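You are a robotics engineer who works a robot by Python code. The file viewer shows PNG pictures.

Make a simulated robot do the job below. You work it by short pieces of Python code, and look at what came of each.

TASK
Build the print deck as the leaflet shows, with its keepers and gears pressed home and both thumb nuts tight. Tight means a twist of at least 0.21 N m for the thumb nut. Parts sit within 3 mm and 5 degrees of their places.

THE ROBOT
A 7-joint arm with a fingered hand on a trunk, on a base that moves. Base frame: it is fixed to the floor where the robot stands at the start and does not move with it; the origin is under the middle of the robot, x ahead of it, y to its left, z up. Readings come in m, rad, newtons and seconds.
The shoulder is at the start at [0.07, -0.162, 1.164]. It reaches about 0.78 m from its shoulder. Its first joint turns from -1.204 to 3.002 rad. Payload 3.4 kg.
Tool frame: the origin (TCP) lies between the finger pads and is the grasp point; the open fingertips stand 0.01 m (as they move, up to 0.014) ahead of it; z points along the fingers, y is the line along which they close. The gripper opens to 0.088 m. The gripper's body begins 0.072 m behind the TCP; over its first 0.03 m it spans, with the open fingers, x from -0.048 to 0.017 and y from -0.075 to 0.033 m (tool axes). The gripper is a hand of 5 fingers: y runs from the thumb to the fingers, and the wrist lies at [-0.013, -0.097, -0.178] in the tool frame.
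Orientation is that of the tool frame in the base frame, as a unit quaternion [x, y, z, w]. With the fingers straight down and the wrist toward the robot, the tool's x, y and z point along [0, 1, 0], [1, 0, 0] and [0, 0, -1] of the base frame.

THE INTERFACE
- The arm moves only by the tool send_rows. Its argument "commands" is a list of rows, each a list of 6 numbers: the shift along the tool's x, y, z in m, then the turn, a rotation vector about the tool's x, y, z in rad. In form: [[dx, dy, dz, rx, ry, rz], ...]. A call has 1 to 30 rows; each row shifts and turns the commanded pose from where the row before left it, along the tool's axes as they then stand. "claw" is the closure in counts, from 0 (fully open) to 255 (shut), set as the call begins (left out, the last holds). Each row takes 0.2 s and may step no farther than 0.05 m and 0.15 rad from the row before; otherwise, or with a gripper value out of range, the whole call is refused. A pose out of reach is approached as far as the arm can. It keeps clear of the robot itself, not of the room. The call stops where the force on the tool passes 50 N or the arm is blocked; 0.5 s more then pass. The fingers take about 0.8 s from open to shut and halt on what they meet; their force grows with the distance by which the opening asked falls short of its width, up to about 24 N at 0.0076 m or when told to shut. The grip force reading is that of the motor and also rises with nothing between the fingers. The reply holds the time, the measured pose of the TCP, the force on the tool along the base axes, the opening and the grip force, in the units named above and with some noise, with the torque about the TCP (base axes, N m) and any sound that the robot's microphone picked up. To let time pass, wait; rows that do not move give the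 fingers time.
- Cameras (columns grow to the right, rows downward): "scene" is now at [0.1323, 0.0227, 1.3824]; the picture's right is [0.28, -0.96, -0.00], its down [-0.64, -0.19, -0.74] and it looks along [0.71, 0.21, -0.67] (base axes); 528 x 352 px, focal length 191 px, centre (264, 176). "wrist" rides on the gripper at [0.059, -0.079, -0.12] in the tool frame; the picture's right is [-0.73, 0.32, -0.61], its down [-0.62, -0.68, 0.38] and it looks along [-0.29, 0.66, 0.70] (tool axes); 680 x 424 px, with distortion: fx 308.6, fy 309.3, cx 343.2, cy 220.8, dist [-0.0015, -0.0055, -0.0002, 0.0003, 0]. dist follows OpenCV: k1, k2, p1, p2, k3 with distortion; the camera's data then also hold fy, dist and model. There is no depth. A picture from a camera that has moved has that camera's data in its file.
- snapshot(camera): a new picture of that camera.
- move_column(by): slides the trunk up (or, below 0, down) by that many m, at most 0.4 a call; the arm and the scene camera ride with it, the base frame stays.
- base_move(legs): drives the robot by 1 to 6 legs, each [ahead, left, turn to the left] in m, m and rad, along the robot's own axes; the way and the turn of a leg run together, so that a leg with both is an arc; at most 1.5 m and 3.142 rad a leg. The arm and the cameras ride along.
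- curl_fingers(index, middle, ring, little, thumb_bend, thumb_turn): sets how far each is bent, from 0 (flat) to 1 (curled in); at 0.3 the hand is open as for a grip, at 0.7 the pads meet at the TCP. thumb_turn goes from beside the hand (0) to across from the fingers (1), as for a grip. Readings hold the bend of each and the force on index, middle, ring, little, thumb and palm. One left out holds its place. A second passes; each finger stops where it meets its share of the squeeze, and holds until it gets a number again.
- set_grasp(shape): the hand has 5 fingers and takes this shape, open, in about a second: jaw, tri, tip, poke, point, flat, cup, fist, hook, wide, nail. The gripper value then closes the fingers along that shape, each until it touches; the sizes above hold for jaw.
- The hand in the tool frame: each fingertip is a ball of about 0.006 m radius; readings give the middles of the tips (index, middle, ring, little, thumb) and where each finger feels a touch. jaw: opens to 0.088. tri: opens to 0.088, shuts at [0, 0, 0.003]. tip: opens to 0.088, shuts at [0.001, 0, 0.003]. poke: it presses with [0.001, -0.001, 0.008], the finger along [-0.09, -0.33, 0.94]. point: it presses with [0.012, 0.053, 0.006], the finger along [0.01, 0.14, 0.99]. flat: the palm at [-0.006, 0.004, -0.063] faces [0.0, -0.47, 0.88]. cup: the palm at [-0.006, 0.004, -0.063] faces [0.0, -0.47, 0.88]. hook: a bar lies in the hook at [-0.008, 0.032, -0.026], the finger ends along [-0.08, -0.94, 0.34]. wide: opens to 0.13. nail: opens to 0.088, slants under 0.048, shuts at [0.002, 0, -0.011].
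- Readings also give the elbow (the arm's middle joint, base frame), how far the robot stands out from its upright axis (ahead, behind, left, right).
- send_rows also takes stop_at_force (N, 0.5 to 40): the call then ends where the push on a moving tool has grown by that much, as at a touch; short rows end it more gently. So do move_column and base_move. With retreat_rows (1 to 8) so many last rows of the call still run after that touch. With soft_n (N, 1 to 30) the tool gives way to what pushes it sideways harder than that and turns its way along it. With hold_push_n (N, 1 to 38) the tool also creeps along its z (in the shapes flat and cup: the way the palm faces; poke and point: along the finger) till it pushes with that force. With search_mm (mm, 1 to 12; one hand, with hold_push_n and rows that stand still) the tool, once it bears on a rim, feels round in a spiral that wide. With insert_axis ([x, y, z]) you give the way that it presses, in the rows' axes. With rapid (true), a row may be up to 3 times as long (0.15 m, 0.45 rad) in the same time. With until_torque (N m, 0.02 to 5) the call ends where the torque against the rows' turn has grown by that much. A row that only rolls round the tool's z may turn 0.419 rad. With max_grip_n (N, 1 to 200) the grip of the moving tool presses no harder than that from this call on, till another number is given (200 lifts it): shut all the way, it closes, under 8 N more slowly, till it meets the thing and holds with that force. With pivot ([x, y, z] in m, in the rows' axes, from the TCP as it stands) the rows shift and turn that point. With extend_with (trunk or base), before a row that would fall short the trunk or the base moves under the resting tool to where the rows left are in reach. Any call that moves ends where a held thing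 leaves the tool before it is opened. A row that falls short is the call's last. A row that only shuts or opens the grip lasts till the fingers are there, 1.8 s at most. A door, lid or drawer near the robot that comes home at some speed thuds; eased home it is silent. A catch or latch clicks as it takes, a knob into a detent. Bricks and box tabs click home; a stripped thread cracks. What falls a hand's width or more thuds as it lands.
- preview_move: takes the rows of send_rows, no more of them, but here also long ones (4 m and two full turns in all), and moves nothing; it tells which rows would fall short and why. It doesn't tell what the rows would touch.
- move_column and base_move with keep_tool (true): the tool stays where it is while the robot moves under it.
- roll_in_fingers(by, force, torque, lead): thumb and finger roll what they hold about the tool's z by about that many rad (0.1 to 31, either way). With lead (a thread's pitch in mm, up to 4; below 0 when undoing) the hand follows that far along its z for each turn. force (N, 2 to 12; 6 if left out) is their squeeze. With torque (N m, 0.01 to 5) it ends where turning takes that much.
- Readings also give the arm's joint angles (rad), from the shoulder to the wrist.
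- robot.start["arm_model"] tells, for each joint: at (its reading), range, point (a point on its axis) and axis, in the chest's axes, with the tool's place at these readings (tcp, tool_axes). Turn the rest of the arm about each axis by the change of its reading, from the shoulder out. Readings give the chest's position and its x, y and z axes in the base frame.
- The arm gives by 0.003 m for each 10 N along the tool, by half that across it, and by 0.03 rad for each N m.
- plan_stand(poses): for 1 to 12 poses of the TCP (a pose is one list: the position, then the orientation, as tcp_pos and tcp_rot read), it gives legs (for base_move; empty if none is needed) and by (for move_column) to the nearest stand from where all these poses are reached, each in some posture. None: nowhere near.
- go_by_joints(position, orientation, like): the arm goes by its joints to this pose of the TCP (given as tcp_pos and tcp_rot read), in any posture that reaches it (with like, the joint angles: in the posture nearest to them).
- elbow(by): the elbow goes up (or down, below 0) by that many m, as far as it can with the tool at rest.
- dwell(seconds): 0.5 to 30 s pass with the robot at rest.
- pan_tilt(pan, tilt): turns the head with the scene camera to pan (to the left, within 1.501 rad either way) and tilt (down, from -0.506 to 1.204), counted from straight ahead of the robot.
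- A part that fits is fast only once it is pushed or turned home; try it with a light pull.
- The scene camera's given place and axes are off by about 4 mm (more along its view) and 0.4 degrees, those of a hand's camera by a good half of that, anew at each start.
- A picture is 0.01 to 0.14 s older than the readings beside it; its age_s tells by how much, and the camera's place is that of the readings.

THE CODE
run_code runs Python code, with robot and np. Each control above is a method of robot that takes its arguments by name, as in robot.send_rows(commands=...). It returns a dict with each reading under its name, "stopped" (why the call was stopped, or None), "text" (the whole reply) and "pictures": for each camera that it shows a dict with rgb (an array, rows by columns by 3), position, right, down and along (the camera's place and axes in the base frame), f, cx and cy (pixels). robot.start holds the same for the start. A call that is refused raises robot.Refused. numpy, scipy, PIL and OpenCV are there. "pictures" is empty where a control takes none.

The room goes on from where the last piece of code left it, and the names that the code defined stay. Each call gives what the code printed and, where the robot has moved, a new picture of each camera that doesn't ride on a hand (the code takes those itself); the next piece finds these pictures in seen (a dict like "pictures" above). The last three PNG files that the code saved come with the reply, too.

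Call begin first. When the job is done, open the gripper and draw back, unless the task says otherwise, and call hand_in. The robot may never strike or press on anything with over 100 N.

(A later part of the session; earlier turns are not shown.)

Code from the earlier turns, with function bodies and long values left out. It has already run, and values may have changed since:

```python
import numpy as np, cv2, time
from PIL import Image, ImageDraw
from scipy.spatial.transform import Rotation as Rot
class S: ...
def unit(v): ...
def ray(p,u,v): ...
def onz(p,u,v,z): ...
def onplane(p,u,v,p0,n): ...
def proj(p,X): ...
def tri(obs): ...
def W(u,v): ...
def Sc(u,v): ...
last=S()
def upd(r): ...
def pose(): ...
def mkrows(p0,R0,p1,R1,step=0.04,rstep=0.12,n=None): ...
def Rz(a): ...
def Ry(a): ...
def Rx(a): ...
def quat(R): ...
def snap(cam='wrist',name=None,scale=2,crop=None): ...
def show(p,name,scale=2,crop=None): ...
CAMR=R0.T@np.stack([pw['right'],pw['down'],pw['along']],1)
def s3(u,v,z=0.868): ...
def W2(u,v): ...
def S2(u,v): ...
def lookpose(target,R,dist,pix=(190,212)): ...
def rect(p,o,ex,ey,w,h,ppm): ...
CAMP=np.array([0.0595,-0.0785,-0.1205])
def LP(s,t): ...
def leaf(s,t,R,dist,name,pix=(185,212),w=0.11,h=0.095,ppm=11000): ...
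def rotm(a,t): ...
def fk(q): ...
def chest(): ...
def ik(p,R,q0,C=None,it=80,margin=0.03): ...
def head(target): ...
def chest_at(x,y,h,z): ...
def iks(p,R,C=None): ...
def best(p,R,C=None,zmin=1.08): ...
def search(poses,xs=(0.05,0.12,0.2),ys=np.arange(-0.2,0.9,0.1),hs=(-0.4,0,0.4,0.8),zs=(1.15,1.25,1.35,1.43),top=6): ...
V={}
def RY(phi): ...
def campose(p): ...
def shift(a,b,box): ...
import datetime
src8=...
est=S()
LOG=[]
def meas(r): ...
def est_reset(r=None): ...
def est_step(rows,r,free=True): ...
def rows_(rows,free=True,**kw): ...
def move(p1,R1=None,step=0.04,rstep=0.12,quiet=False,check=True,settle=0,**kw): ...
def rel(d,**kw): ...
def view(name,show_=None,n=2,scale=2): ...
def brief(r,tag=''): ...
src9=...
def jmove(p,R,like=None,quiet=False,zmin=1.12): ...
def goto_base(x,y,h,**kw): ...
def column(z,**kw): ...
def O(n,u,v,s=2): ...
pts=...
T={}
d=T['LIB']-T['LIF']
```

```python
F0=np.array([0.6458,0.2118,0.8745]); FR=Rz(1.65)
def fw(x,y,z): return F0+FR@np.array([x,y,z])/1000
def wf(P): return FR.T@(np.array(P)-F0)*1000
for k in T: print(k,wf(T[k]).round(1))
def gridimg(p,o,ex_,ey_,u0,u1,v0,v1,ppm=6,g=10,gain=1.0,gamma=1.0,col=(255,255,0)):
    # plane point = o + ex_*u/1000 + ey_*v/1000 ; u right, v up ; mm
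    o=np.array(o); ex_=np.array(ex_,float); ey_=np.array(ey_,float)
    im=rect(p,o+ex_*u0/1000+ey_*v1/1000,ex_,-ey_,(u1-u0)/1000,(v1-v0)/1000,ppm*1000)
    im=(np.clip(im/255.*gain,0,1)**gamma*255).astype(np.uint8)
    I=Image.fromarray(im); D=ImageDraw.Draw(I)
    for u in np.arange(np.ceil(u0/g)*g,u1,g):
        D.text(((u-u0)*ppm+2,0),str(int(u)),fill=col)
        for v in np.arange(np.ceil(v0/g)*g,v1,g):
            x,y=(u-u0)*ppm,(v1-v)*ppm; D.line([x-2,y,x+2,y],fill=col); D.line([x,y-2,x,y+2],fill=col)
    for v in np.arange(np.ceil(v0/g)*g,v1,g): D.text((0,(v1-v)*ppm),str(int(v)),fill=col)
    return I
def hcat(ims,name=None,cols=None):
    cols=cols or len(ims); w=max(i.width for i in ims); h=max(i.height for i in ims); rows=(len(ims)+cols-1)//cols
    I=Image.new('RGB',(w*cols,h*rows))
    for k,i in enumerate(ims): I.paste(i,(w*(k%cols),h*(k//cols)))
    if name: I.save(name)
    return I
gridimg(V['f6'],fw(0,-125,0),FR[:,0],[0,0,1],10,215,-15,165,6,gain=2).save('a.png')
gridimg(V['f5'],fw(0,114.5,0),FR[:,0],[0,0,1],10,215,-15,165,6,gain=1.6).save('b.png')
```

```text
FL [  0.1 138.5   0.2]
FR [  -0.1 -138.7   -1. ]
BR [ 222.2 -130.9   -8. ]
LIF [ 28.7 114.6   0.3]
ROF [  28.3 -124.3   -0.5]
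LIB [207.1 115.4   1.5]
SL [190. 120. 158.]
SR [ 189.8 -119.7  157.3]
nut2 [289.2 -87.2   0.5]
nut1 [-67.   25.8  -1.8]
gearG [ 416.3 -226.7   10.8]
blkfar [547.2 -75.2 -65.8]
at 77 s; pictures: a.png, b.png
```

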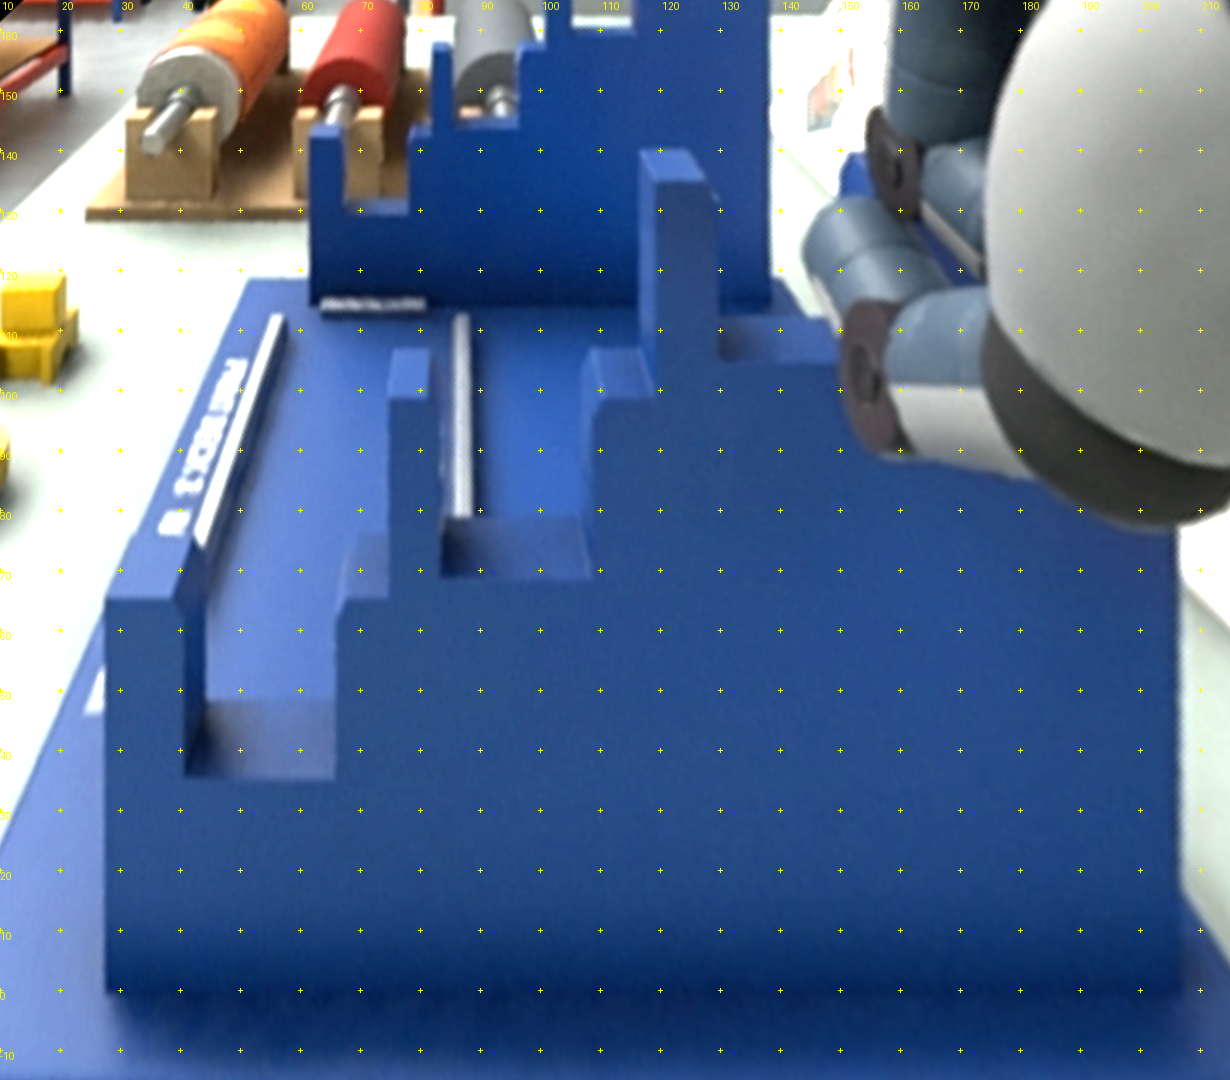

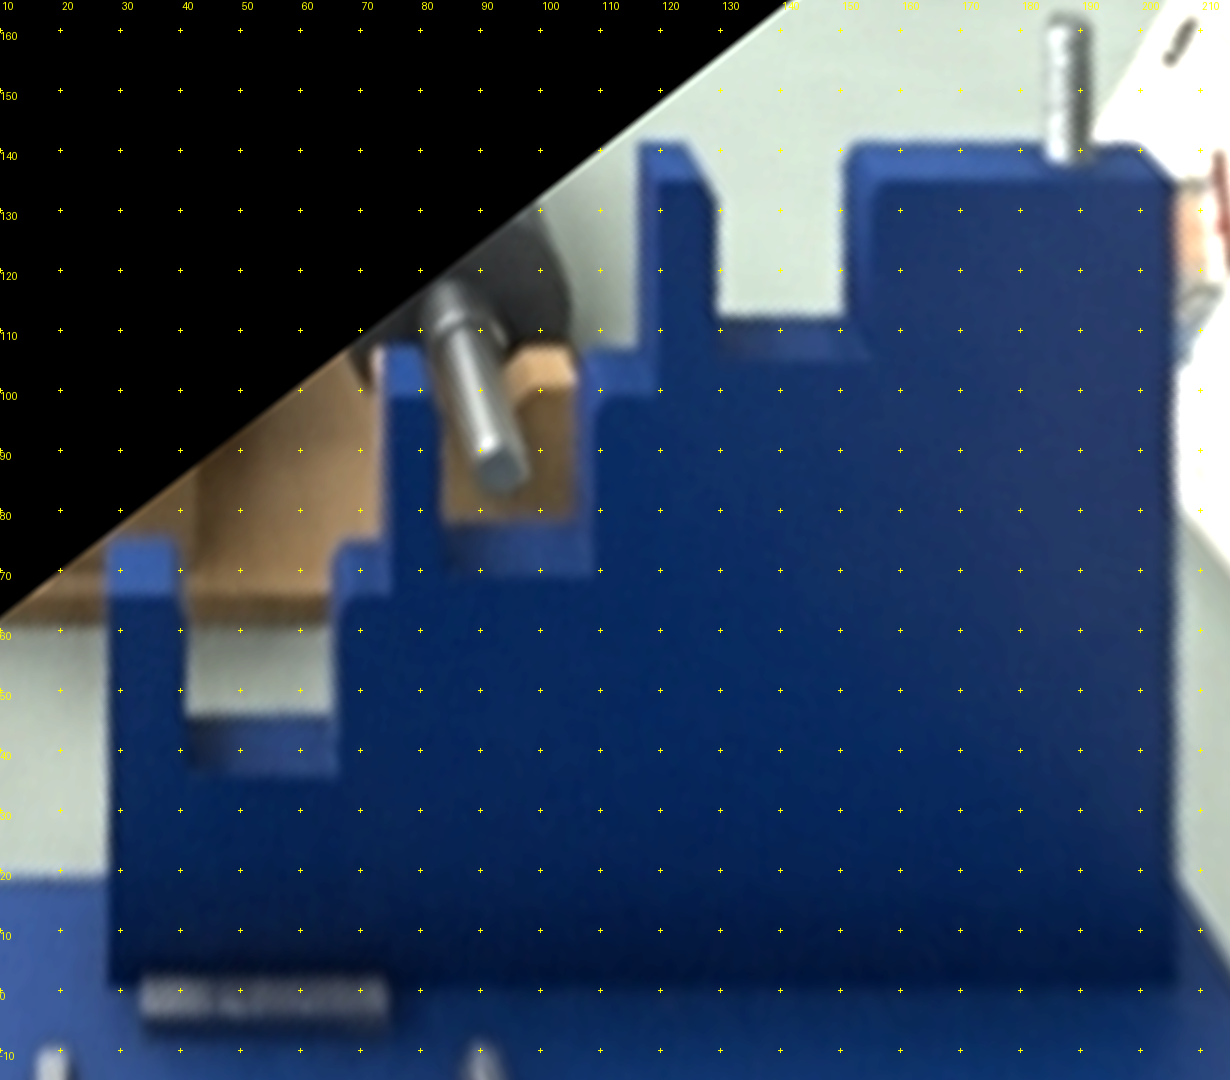

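```python
src10=r'''
from scipy.optimize import least_squares
from scipy.ndimage import map_coordinates, gaussian_filter
from functools import lru_cache
def earclip(P):
    P=np.array(P,float); idx=list(range(len(P))); out=[]
    A=sum(P[i,0]*P[(i+1)%len(P),1]-P[(i+1)%len(P),0]*P[i,1] for i in idx); s=np.sign(A)
    cr=lambda a,b,c:((b[0]-a[0])*(c[1]-a[1])-(b[1]-a[1])*(c[0]-a[0]))*s
    g=0
    while len(idx)>3 and g<5000:
        g+=1
        for k in range(len(idx)):
            a,b,c=idx[k-1],idx[k],idx[(k+1)%len(idx)]
            if cr(P[a],P[b],P[c])<=1e-9: continue
            if any(cr(P[a],P[b],P[j])>=0 and cr(P[b],P[c],P[j])>=0 and cr(P[c],P[a],P[j])>=0 for j in idx if j not in (a,b,c)): continue
            out.append((a,b,c)); idx.pop(k); break
        else: break
    out.append(tuple(idx[:3])); return out
def prism(poly,ax,lo,hi,smooth=False,poly2=None):
    # ax: 'x' poly=(y,z) ; 'y' poly=(x,z); 'z' poly=(x,y)
    def mk(P,h):
        P=np.array(P,float); h=np.full(len(P),h,float)
        return {'x':np.c_[h,P],'y':np.c_[P[:,0],h,P[:,1]],'z':np.c_[P,h]}[ax]
    return dict(v=np.vstack([mk(poly,lo),mk(poly if poly2 is None else poly2,hi)]),poly=poly,smooth=smooth)
def box(x0,x1,y0,y1,z0,z1): return prism([(x0,y0),(x1,y0),(x1,y1),(x0,y1)],'z',z0,z1)
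def circ(c,r,n=28): a=np.arange(n)*2*np.pi/n; r=r*(1+np.pi**2/3/n**2); return np.c_[c[0]+r*np.cos(a),c[1]+r*np.sin(a)]
def cyl(ax,c,r,lo,hi,n=28,r2=None): return prism(circ(c,r,n),ax,lo,hi,True,None if r2 is None else circ(c,r2,n))
def verts(parts): return np.vstack([p['v'] for p in parts])/1000.
def topo(parts):
    E=[];Tt=[];o=0
    for p in parts:
        n=len(p['v'])//2
        for i in range(n):
            j=(i+1)%n
            E+=[(o+i,o+j,0,0,0),(o+n+i,o+n+j,0,0,0),(o+i,o+n+i,int(p['smooth']),o+(i-1)%n,o+j)]
            Tt+=[(o+i,o+j,o+n+j),(o+i,o+n+j,o+n+i)]
        if not p.get('open'):
            for a,b,c in ([(0,i,i+1) for i in range(1,n-1)] if p['smooth'] else earclip(p['poly'])): Tt+=[(o+a,o+b,o+c),(o+n+a,o+n+b,o+n+c)]
        o+=2*n
    return np.array(E),np.array(Tt)
def cast(o,D,tr):
    a=tr[:,0]; e1=tr[:,1]-a; e2=tr[:,2]-a; s=o-a; n=np.cross(e1,e2)
    det=-(D@n.T); det=np.where(np.abs(det)<1e-16,1e-16,det)
    u=(D@np.cross(e2,s).T)/det; v=(D@np.cross(s,e1).T)/det; t=np.einsum('ij,ij->i',s,n)[None,:]/det
    t=np.where((u>=-1e-9)&(v>=-1e-9)&(u+v<=1+1e-9)&(t>0),t,9.); i=t.argmin(1); tt=t[np.arange(len(D)),i]
    N=n[i]/(np.linalg.norm(n[i],axis=1)[:,None]+1e-20); N*=np.sign(np.einsum('ij,ij->i',N,D))[:,None]
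    return tt,N
def camfrom(p,pos,Rc):
    c=dict(p); c['position']=pos; c['right'],c['down'],c['along']=Rc[:,0],Rc[:,1],Rc[:,2]; return c
def samples(cam,Vw,E,Tt,occ=None,sp=3.,mask=None):
    o=np.array(cam['position']); E=E.copy()
    sm=E[:,2]==1; keep=np.ones(len(E),bool)
    if sm.any():
        a=Vw[E[sm,0]]; ax=Vw[E[sm,1]]-a; nn=np.cross(ax,a-o)
        keep[sm]=np.einsum('ij,ij->i',nn,Vw[E[sm,3]]-a)*np.einsum('ij,ij->i',nn,Vw[E[sm,4]]-a)>0
    E=E[keep]; zz=(Vw-o)@cam['along']; E=E[(zz[E[:,0]]>0.02)&(zz[E[:,1]]>0.02)]
    if len(E)==0: return None
    U=proj(cam,Vw); L=np.linalg.norm(U[E[:,0]]-U[E[:,1]],axis=1); n=np.clip(np.round(L/sp),1,80).astype(int)
    ei=np.repeat(np.arange(len(E)),n); t=np.concatenate([(np.arange(k)+.5)/k for k in n]); i0,i1=E[ei,0],E[ei,1]; wl=np.minimum(1,L[ei]/n[ei]/sp)
    X=Vw[i0]*(1-t[:,None])+Vw[i1]*t[:,None]; uv=proj(cam,X); H,Wd=cam['rgb'].shape[:2]
    ok=(uv[:,0]>4)&(uv[:,0]<Wd-5)&(uv[:,1]>4)&(uv[:,1]<H-5)
    if mask is not None: ok[ok]=~mask[uv[ok,1].round().astype(int),uv[ok,0].round().astype(int)]
    i0,i1,t,X,uv,wl=i0[ok],i1[ok],t[ok],X[ok],uv[ok],wl[ok]
    if len(X)<2: return None
    dv=Vw[i1]-Vw[i0]; D=X-o; dist=np.linalg.norm(D,axis=1); D/=dist[:,None]; nn=np.cross(dv,D); nn/=np.linalg.norm(nn,axis=1)[:,None]+1e-20
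    tr=Vw[Tt]
    if occ is not None: tr=np.concatenate([tr,occ])
    e=0.25/cam['f']; ta,Na=cast(o,D+e*nn,tr); tb,Nb=cast(o,D-e*nn,tr)
    smooth=E[ei,2][ok]==1
    vis=(np.minimum(ta,tb)>dist-np.where(smooth,0.006,0.0012))&(np.minimum(ta,tb)<dist+0.002)&((np.abs(ta-tb)>0.002)|(np.einsum('ij,ij->i',Na,Nb)<0.8))
    sil=np.abs(ta-tb)>0.002
    tg=np.atleast_2d(proj(cam,X+dv*1e-3))-uv; nr=np.c_[-tg[:,1],tg[:,0]]; nr/=np.linalg.norm(nr,axis=1)[:,None]+1e-20
    return dict(i0=i0[vis],i1=i1[vis],t=t[vis],uv=uv[vis],n=nr[vis],sil=sil[vis],wl=wl[vis])
def prep(p):
    if 'pre' not in p: p['pre']=gaussian_filter(p['rgb'].astype(np.float32),(0.5,0.5,0))
    return p['pre']
def match(img,s,rng,gmin=3.):
    ds=np.arange(-rng-1,rng+1.01,0.25); tg=np.c_[s['n'][:,1],-s['n'][:,0]]; prof=0
    for k in (-1,0,1):
        P=s['uv'][:,None,:]+ds[None,:,None]*s['n'][:,None,:]+k*tg[:,None,:]
        prof=prof+cv2.remap(img,P[...,0].astype(np.float32),P[...,1].astype(np.float32),cv2.INTER_CUBIC,borderMode=cv2.BORDER_REPLICATE)/3
    g=np.linalg.norm(prof[:,4:]-prof[:,:-4],axis=2); d=ds[2:-2]
    pk=np.zeros_like(g); pk[:,1:-1]=np.where((g[:,1:-1]>=g[:,:-2])&(g[:,1:-1]>g[:,2:]),g[:,1:-1],0)
    sc=np.sqrt(pk)*np.exp(-0.5*(d/(0.6*rng))**2)*(pk>gmin); i=np.clip(sc.argmax(1),1,len(d)-2); a=np.arange(len(i))
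    y0,y1,y2=g[a,i-1],g[a,i],g[a,i+1]; off=np.clip(0.5*(y0-y2)/np.minimum(y0-2*y1+y2,-1e-6),-1,1)*0.25
    s['m']=s['uv']+(d[i]+off)[:,None]*s['n']; s['w']=np.where(sc[a,i]>0,np.minimum(1,y1/15.),0)*np.sqrt(s['wl']); return s
def eres(cam,Vw,s):
    X=Vw[s['i0']]*(1-s['t'][:,None])+Vw[s['i1']]*s['t'][:,None]
    return np.einsum('ij,ij->i',np.atleast_2d(proj(cam,X))-s['m'],s['n'])
def overlay(cam,ss,scale=2,crop=None,name=None,gain=1.0):
    im=Image.fromarray(np.clip(cam['rgb']*gain,0,255).astype(np.uint8)); x0=y0=0
    if crop is not None: crop=[int(a) for a in crop]; im=im.crop(crop); x0,y0=crop[:2]
    im=im.resize((int(im.width*scale),int(im.height*scale)),Image.BICUBIC); D=ImageDraw.Draw(im)
    for k,s in enumerate(ss):
        if s is None: continue
        for u,v in (s['uv'] if isinstance(s,dict) else np.atleast_2d(s)):
            x,y=(u+.5-x0)*scale-.5,(v+.5-y0)*scale-.5; D.rectangle([x-.5,y-.5,x+.5,y+.5],fill=[(0,255,0),(255,0,255),(255,255,0),(0,255,255),(255,80,0)][k%5])
    if name: im.save(name)
    return im
def polymask(poly,s=2):
    m=np.zeros((424,680),np.uint8); cv2.fillPoly(m,[(np.array(poly)/s).astype(np.int32)],1); return m>0
MFIST=polymask([(610,510),(645,455),(660,420),(730,400),(770,360),(850,310),(930,305),(1060,350),(1360,420),(1360,848),(1090,848),(980,770),(915,665),(880,665),(810,625),(690,625),(640,560)])
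def rv(v): return Rot.from_rotvec(v).as_matrix()
'''
open('h10.py','w').write(src10); exec(src10)
src11=r'''
FN=['x0','x1','c1','c2','c3','z1','z2','z3','sw','dep','s1','s2','yi','yo','py','px','pt','sx','sz','sr','r1','r2','r3','r4','ry','ryi','ryo','rx0','rx1','rh']
def wallprof(P):
    h=P['sw']/2; pr=[(P['x0'],0)]; 
    for c,z,s in ((P['c1'],P['z1'],P['x0']),(P['c2'],P['z2'],P['s1']),(P['c3'],P['z3'],P['s2'])):
        t=z+P['dep']
        if len(pr)>1: pr.append((s,pr[-1][1]))
        pr+=[(s,t),(c-h-2.1,t),(c-h,t-3.6),(c-h,z),(c+h,z),(c+h,t-3.6),(c+h+2.1,t)]
    pr+=[(P['x1'],pr[-1][1]),(P['x1'],0)]; return pr
def frame_parts(P,ridges=True):
    pr=wallprof(P); top=P['z3']+P['dep']
    parts=[prism(pr,'y',P['yi'],P['yo']),prism(pr,'y',-P['yo'],-P['yi']),box(0,P['px'],-P['py'],P['py'],-P['pt'],0)]
    ym=(P['yi']+P['yo'])/2
    parts+=[cyl('z',(P['sx'],s*ym),P['sr'],top,P['sz'],16) for s in (1,-1)]
    if ridges:
        parts+=[box(P['r1'],P['r2'],-P['ry'],P['ry'],0,P['rh']),box(P['r3'],P['r4'],-P['ry'],P['ry'],0,P['rh'])]
        parts+=[box(P['rx0'],P['rx1'],s*P['ryi'],s*P['ryo'],0,P['rh']) for s in (1,-1)]
    return parts
'''
open('h11.py','w').write(src11); exec(src11)
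gridimg(V['f3'],fw(0,0,3),-FR[:,1],FR[:,0],-145,145,-10,120,4.5,gain=1.3).save('a.png')
```

```text
at 77 s; pictures: a.png
```

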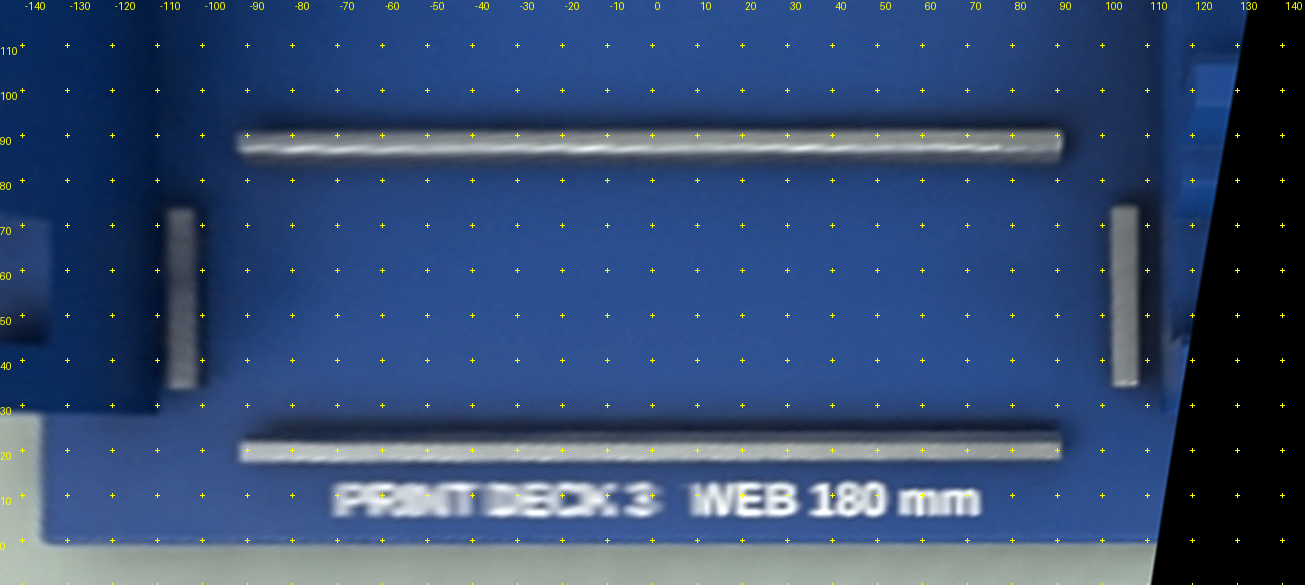

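```python
src12=r'''
def toolpose(p):
    P,R=p.get('est',p['tcp']); cp,Rc=campose(p); R2=Rc@CAMR.T; P2=cp-R2@CAMP
    k=0.35 if 'est' in p else 0.5
    return P+k*(P2-P), rv(0.7*Rot.from_matrix(R2@R.T).as_rotvec())@R
def cam(p,d=None,mount=None):
    if isinstance(p,str): p=V[p]
    P,R=toolpose(p) if 'tp' not in p else p['tp']; mp,mR=mount or (MP,MR)
    if d is not None: P=P+d[:3]/1000; R=rv(np.radians(d[3:6]))@R
    prep(p); return camfrom(p,P+R@mp,R@mR)
def bundle(names,P,free,F0_,yaw,masks,rngs=(5,4,3,2,2),verbose=True):
    E,Tt=topo(frame_parts(P)); nf=len(free)
    x=np.r_[[P[k] for k in free],np.zeros(4),np.zeros(6),np.zeros(6*len(names))]
    for n in names: V[n]['tp']=toolpose(V[n])
    def unpack(x):
        Q=dict(P); Q.update(zip(free,x[:nf])); o=F0_+x[nf:nf+3]/1000; R=Rz(yaw+x[nf+3])
        mt=(CAMP+x[nf+4:nf+7]/1000, rv(np.radians(x[nf+7:nf+10]))@CAMR)
        return Q,o,R,mt,x[nf+10:].reshape(-1,6)
    for rng in rngs:
        Q,o,R,mt,dd=unpack(x); Vw=verts(frame_parts(Q))@R.T+o; SS=[]
        for n,d in zip(names,dd):
            c=cam(n,d,mt); SS.append(match(c['pre'],samples(c,Vw,E,Tt,sp=4,mask=masks[n]),rng))
        def f(x):
            Q,o,R,mt,dd=unpack(x); Vw=verts(frame_parts(Q))@R.T+o; out=[]
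            for n,d,s in zip(names,dd,SS):
                r=eres(cam(n,d,mt),Vw,s); sc=0.3*rng; r=np.sign(r)*sc*np.sqrt(np.log1p((r/sc)**2)); out.append(r*s['w']*0.7)
            return np.concatenate(out+[(dd/[.6,.6,.6,.1,.1,.1]).ravel(),x[nf+4:nf+10]/[2.3,2.3,2.3,.25,.25,.25],(x[:nf]-[P[k] for k in free])/2.])
        x=least_squares(f,x,max_nfev=6,diff_step=None).x
    Q,o,R,mt,dd=unpack(x); Vw=verts(frame_parts(Q))@R.T+o
    if verbose:
        for n,d,s in zip(names,dd,SS):
            r=eres(cam(n,d,mt),Vw,s); print(n,d.round(2),'n',len(r),'med',np.median(np.abs(r[s['w']>.3])).round(2))
        print({k:round(float(Q[k]),2) for k in free}); print('F0',o,'yaw',yaw+x[nf+3],'mount',x[nf+4:nf+10].round(2))
    return Q,o,yaw+x[nf+3],mt,dd
'''
open('h12.py','w').write(src12); exec(src12)
rel_=[(p['tcp'][1].T@(p['position']-p['tcp'][0]),p['tcp'][1].T@campose(p)[1]) for p in list(V.values())]
for p in V.values(): prep(p)
print(np.mean([a for a,b in rel_],0),np.std([a for a,b in rel_],0))
CAMR=Rot.from_matrix([b for a,b in rel_]).mean().as_matrix(); print(CAMR); print(np.degrees([Rot.from_matrix(b@CAMR.T).as_rotvec() for a,b in rel_]).round(2))
CAMP=np.array([0.0592,-0.0786,-0.1202]); MP,MR=CAMP.copy(),CAMR.copy()
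FP=dict(x0=27.7,x1=206.5,c1=53.3,c2=96.1,c3=142.4,z1=35.6,z2=68.9,z3=104.8,sw=25.2,dep=30,s1=74.8,s2=119,yi=114,yo=126,py=138.6,px=218,pt=9,sx=190,sz=157.5,sr=4,r1=18,r2=24,r3=84,r4=90,ry=91,ryi=101.5,ryo=107.5,rx0=34,rx1=74,rh=4)
names=['f1','f2','f3','f4','f5','f6']; t=time.time()
FQ,o,yaw,mt,dd=bundle(names,FP,FN,F0,1.65,{n:MFIST for n in names}); print(time.time()-t)
E,Tt=topo(frame_parts(FQ)); Vw=verts(frame_parts(FQ))@Rz(yaw).T+o
for n,f_ in (('f3','a.png'),('f6','b.png')):
    c=cam(n,dd[names.index(n)],mt); overlay(c,[samples(c,Vw,E,Tt,mask=MFIST)],3,(0,80,420,424),f_,1.4)
```

```text
[ 0.0588 -0.0789 -0.1208] [0.0006 0.0009 0.0009]
[[-0.7258 -0.6239 -0.2897]
 [ 0.3229 -0.6809  0.6574]
 [-0.6074  0.3836  0.6957]]
[[ 0.1  -0.   -0.04]
 [-0.05  0.1   0.13]
 [-0.08 -0.17 -0.05]
 [-0.08 -0.17 -0.05]
 [ 0.06  0.09 -0.09]
 [ 0.03  0.01 -0.09]
 [ 0.06  0.03  0.15]
 [-0.04  0.11  0.03]]
f1 [ 0.1  -0.41 -0.32 -0.03 -0.01 -0.01] n 569 med 0.13
f2 [-0.08  0.26  0.51  0.04 -0.    0.06] n 577 med 0.14
f3 [-0.38  0.71 -0.42  0.02  0.04 -0.02] n 874 med 0.16
f4 [ 0.26 -0.37 -0.05 -0.04 -0.04 -0.04] n 614 med 0.11
f5 [ 0.02 -0.23  0.34  0.02 -0.03 -0.02] n 856 med 0.16
f6 [ 0.07  0.04 -0.06  0.03  0.02  0.05] n 797 med 0.2
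{'x0': 28.82, 'x1': 206.34, 'c1': 54.56, 'c2': 96.93, 'c3': 142.92, 'z1': 36.18, 'z2': 69.11, 'z3': 104.65, 'sw': 25.17, 'dep': 29.9, 's1': 75.77, 's2': 119.93, 'yi': 111.87, 'yo': 127.52, 'py': 139.29, 'px': 218.12, 'pt': 10.28, 'sx': 191.81, 'sz': 157.38, 'sr': 3.44, 'r1': 18.57, 'r2': 24.96, 'r3': 86.13, 'r4': 90.64, 'ry': 89.72, 'ryi': 100.77, 'ryo': 106.42, 'rx0': 34.69, 'rx1': 73.97, 'rh': 6.22}
F0 [0.6435 0.2128 0.8755] yaw 1.7538064344397726 mount [ 0.1  -0.61  0.18 -0.15  0.15 -0.02]
10.36263394355774
at 77 s; pictures: a.png, b.png
```

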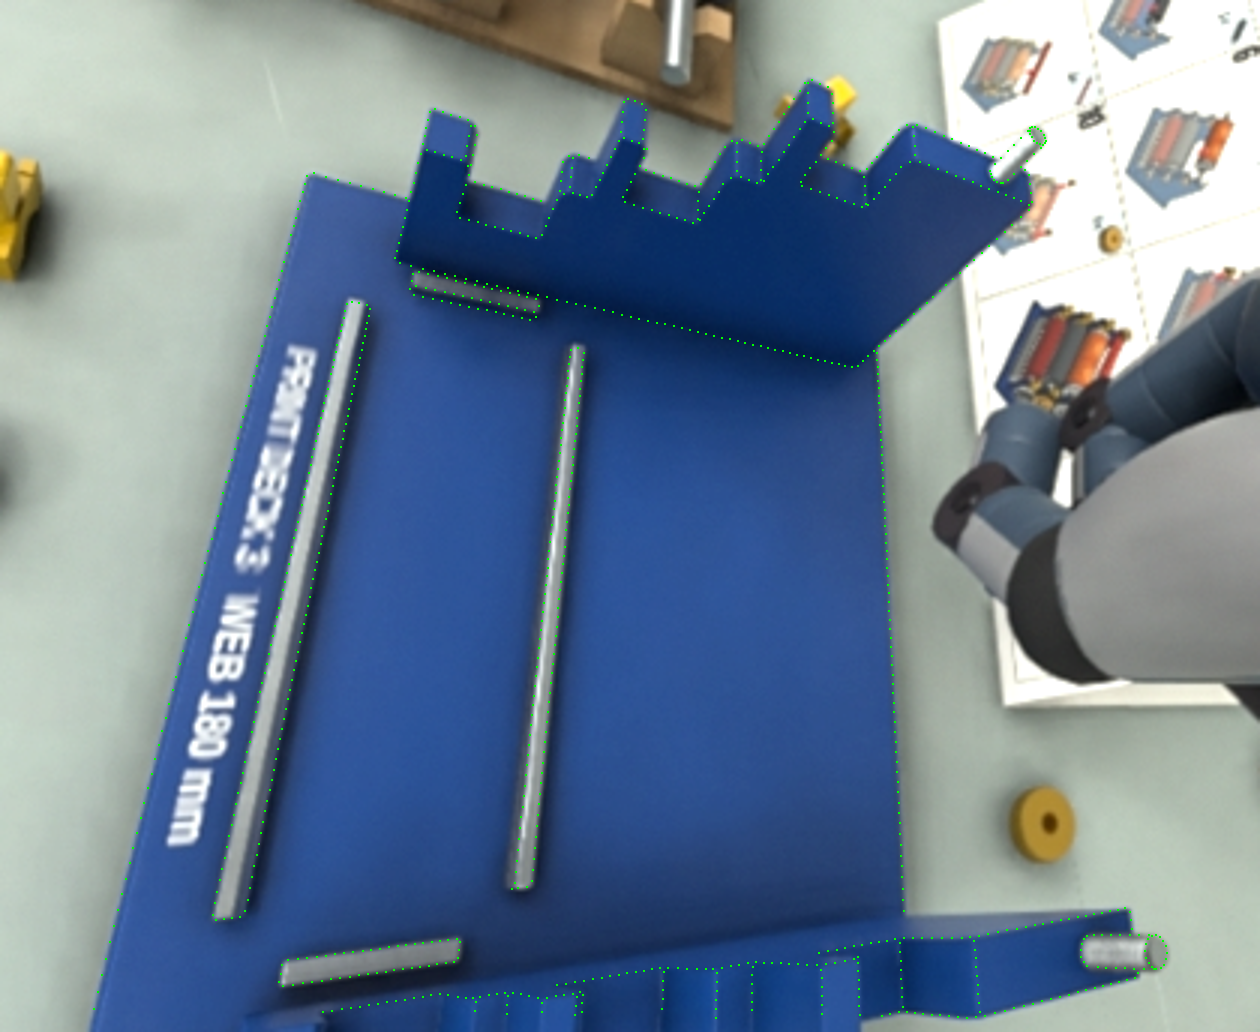

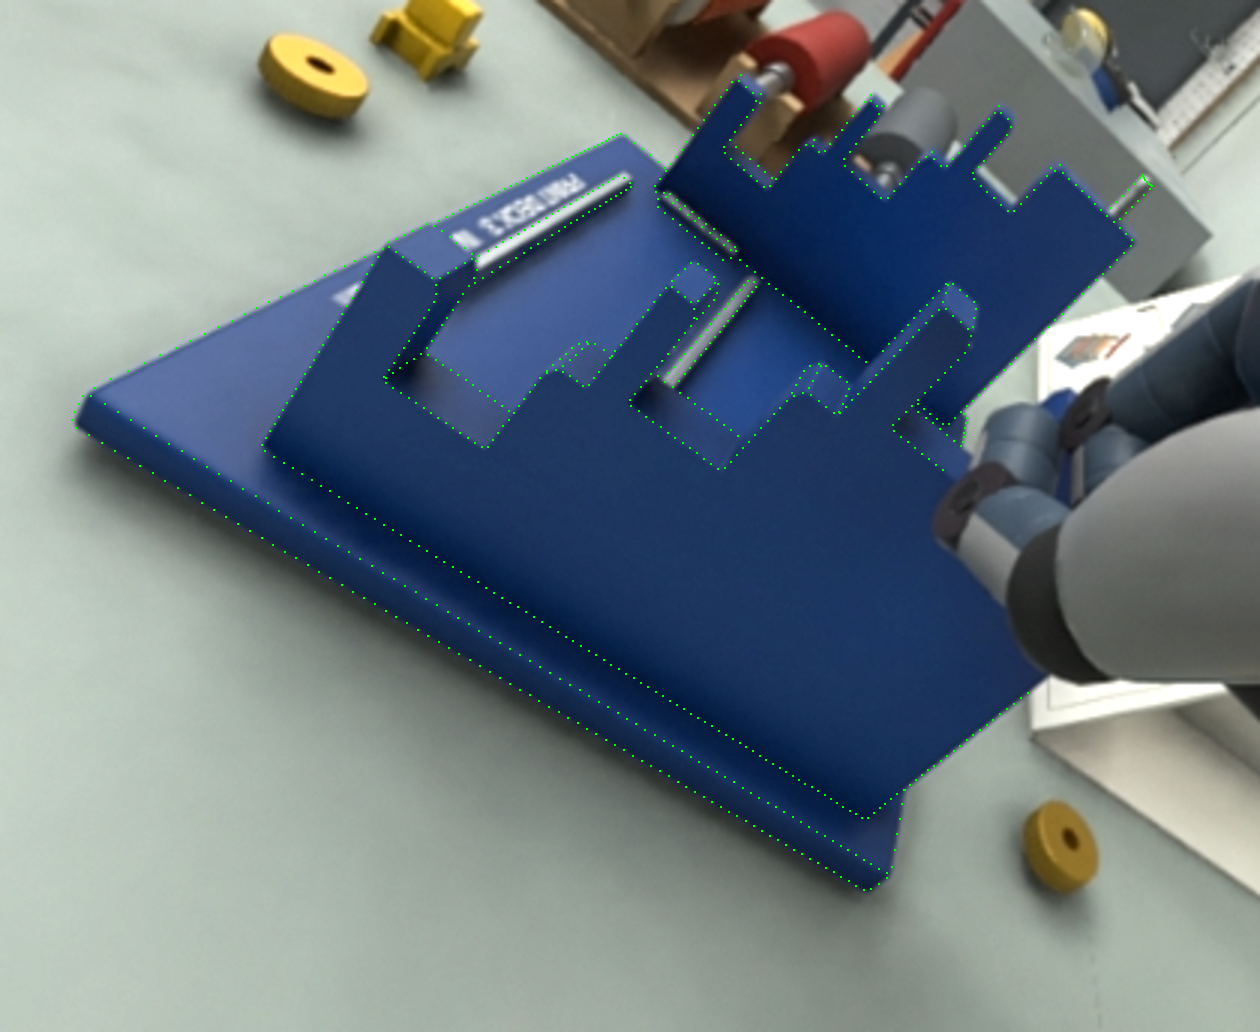

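```python
FP=FQ; F0=o; FYAW=yaw; FR=Rz(yaw); MP,MR=mt; TZ=F0[2]-FP['pt']/1000; print(TZ)
move([0.72,-0.02,1.05],RY(70),quiet=True)
move([0.66,-0.02,0.96],RY(60)); view('b1','a.png')
print(last.r['elbow'])
move([0.66,-0.04,1.0],RY(20)); view('b2','b.png')
move([0.70,-0.10,0.95],RY(20)); view('b3','c.png')
```

```text
0.8652158595547599
 t=80.2 p=[0.6621, -0.0188, 0.9602] F=[0.4, -0.7, 0.1] T=[0.01, 0.03, 0.01] w=0.0002 ff=[0.0, 0.0, 0.1, 0.0, 0.0, 0.1] stop=None
   err mm [2.1 1.2 0.2] deg [-0.03 -0.11  0.09] q [-0.492, 0.918, 0.0, 1.838, -2.11, 0.623, 2.813]
[0.4476, -0.2759, 1.2399]
 t=82.3 p=[0.6602, -0.0386, 0.9995] F=[0.0, 0.7, 0.5] T=[0.0, -0.02, -0.02] w=0.0002 ff=[0.0, 0.1, 0.1, 0.0, 0.0, 0.0] stop=None
   err mm [ 0.2  1.4 -0.5] deg [ 0.04  0.25 -0.3 ] q [-0.353, 0.127, 0.555, 2.136, -2.763, 1.243, 3.021]
 t=83.4 p=[0.6999, -0.099, 0.9492] F=[0.6, -0.4, -0.7] T=[0.01, -0.02, -0.01] w=0.0002 ff=[0.0, 0.0, 0.0, 0.1, 0.0, 0.0] stop=None
   err mm [-0.1  1.  -0.8] deg [ 0.    0.   -0.21] q [-0.302, 0.215, 0.665, 1.796, -2.588, 1.056, 2.803]
at 83 s; pictures: scene, a.png, b.png, c.png
```

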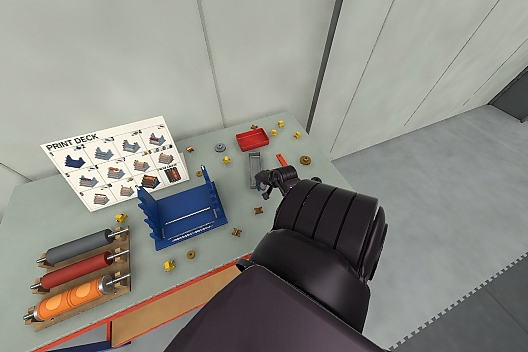

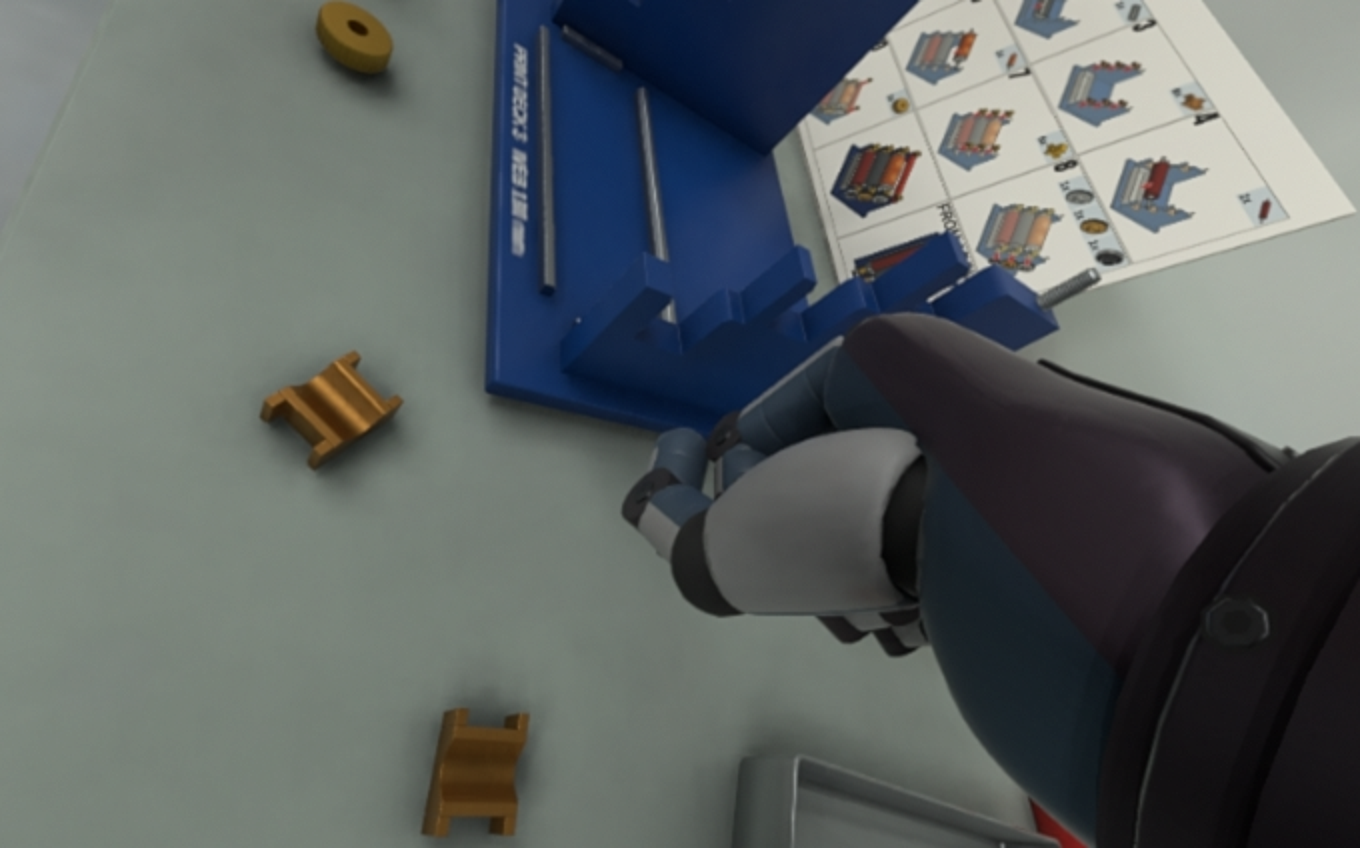

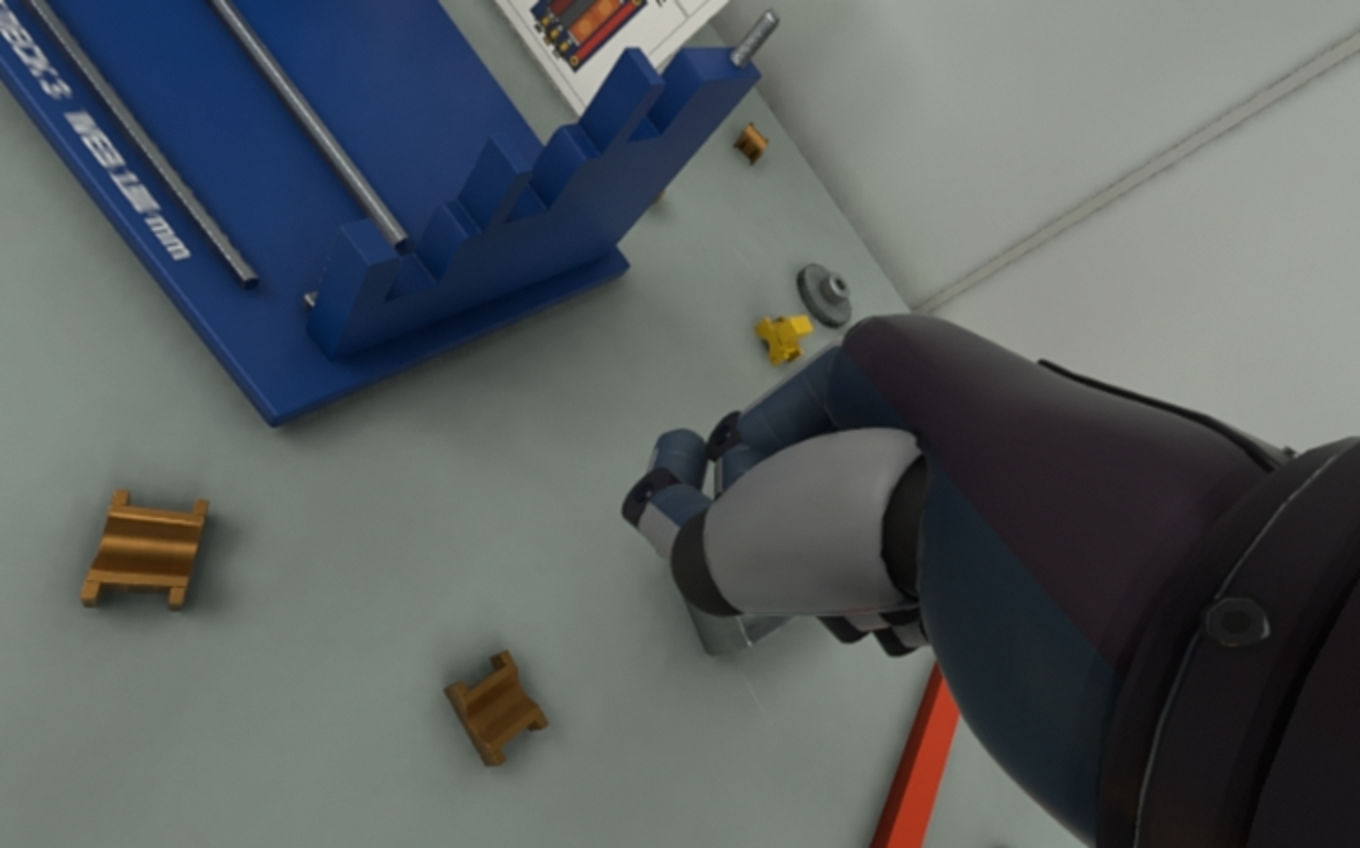

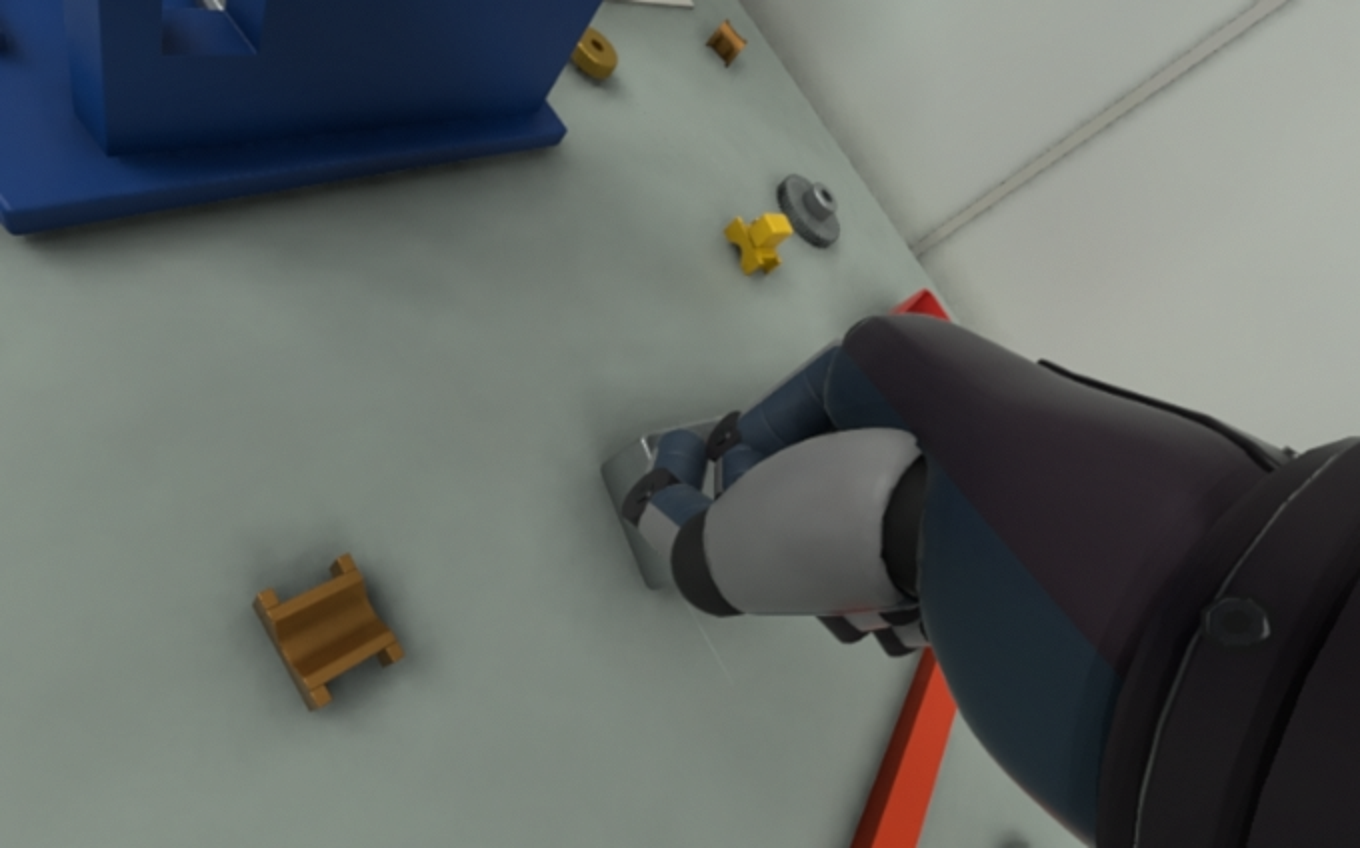

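```python
def zoom(n,cu,cv,h=45,scale=7,gain=1.5,s=2):
    p=V[n] if isinstance(n,str) else n
    x0,y0=int(cu/s-h),int(cv/s-h)
    im=overlay(p,[],scale,(x0,y0,x0+2*h,y0+2*h),gain=gain); D=ImageDraw.Draw(im)
    for u in range((x0//10+1)*10,x0+2*h,10): D.text(((u+.5-x0)*scale-8,0),str(u),fill=(255,255,0)); D.line([(u+.5-x0)*scale,10,(u+.5-x0)*scale,16],fill=(255,255,0))
    for v in range((y0//10+1)*10,y0+2*h,10): D.text((0,(v+.5-y0)*scale-5),str(v),fill=(255,255,0)); D.line([20,(v+.5-y0)*scale,26,(v+.5-y0)*scale],fill=(255,255,0))
    return im
hcat([zoom('b1',332,410),zoom('b3',328,632),zoom('b1',475,770),zoom('b2',497,708)],'a.png',2)
def C(n,u,v,s=2): return (cam(n),(u+.5)/s-.5,(v+.5)/s-.5)
for o in ([('b1',268,405),('b2',120,496)],[('b1',354,355),('b2',201,506)],[('b1',397,401),('b2',177,598)],[('b1',316,455),('b2',90,594)]): print(tri([C(*a) for a in o]))
for o in ([('b1',457,716),('b2',457,688),('b3',266,599)],[('b1',520,720),('b2',503,659),('b3',344,563)],[('b1',508,828),('b2',540,722),('b3',394,653)],[('b1',441,828),('b2',496,756),('b3',319,697)]): print(tri([C(*a) for a in o]))
```

```text
(array([0.5901, 0.0737, 0.8315]), array([21.9, 23.5]))
(array([0.5971, 0.0402, 0.9235]), array([13.3, 14.7]))
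(array([0.5924, 0.0187, 0.942 ]), array([15.8, 18.7]))
(array([0.5888, 0.0545, 0.822 ]), array([12.3, 16.1]))
(array([ 0.644 , -0.0472,  0.8679]), array([1.1, 0.8, 0.3]))
(array([ 0.6635, -0.0499,  0.8712]), array([1.1, 0.5, 1. ]))
(array([ 0.6613, -0.0797,  0.8685]), array([0.2, 0.3, 0.2]))
(array([ 0.6409, -0.0769,  0.8679]), array([0.1, 0.7, 1. ]))
at 83 s; pictures: a.png
```

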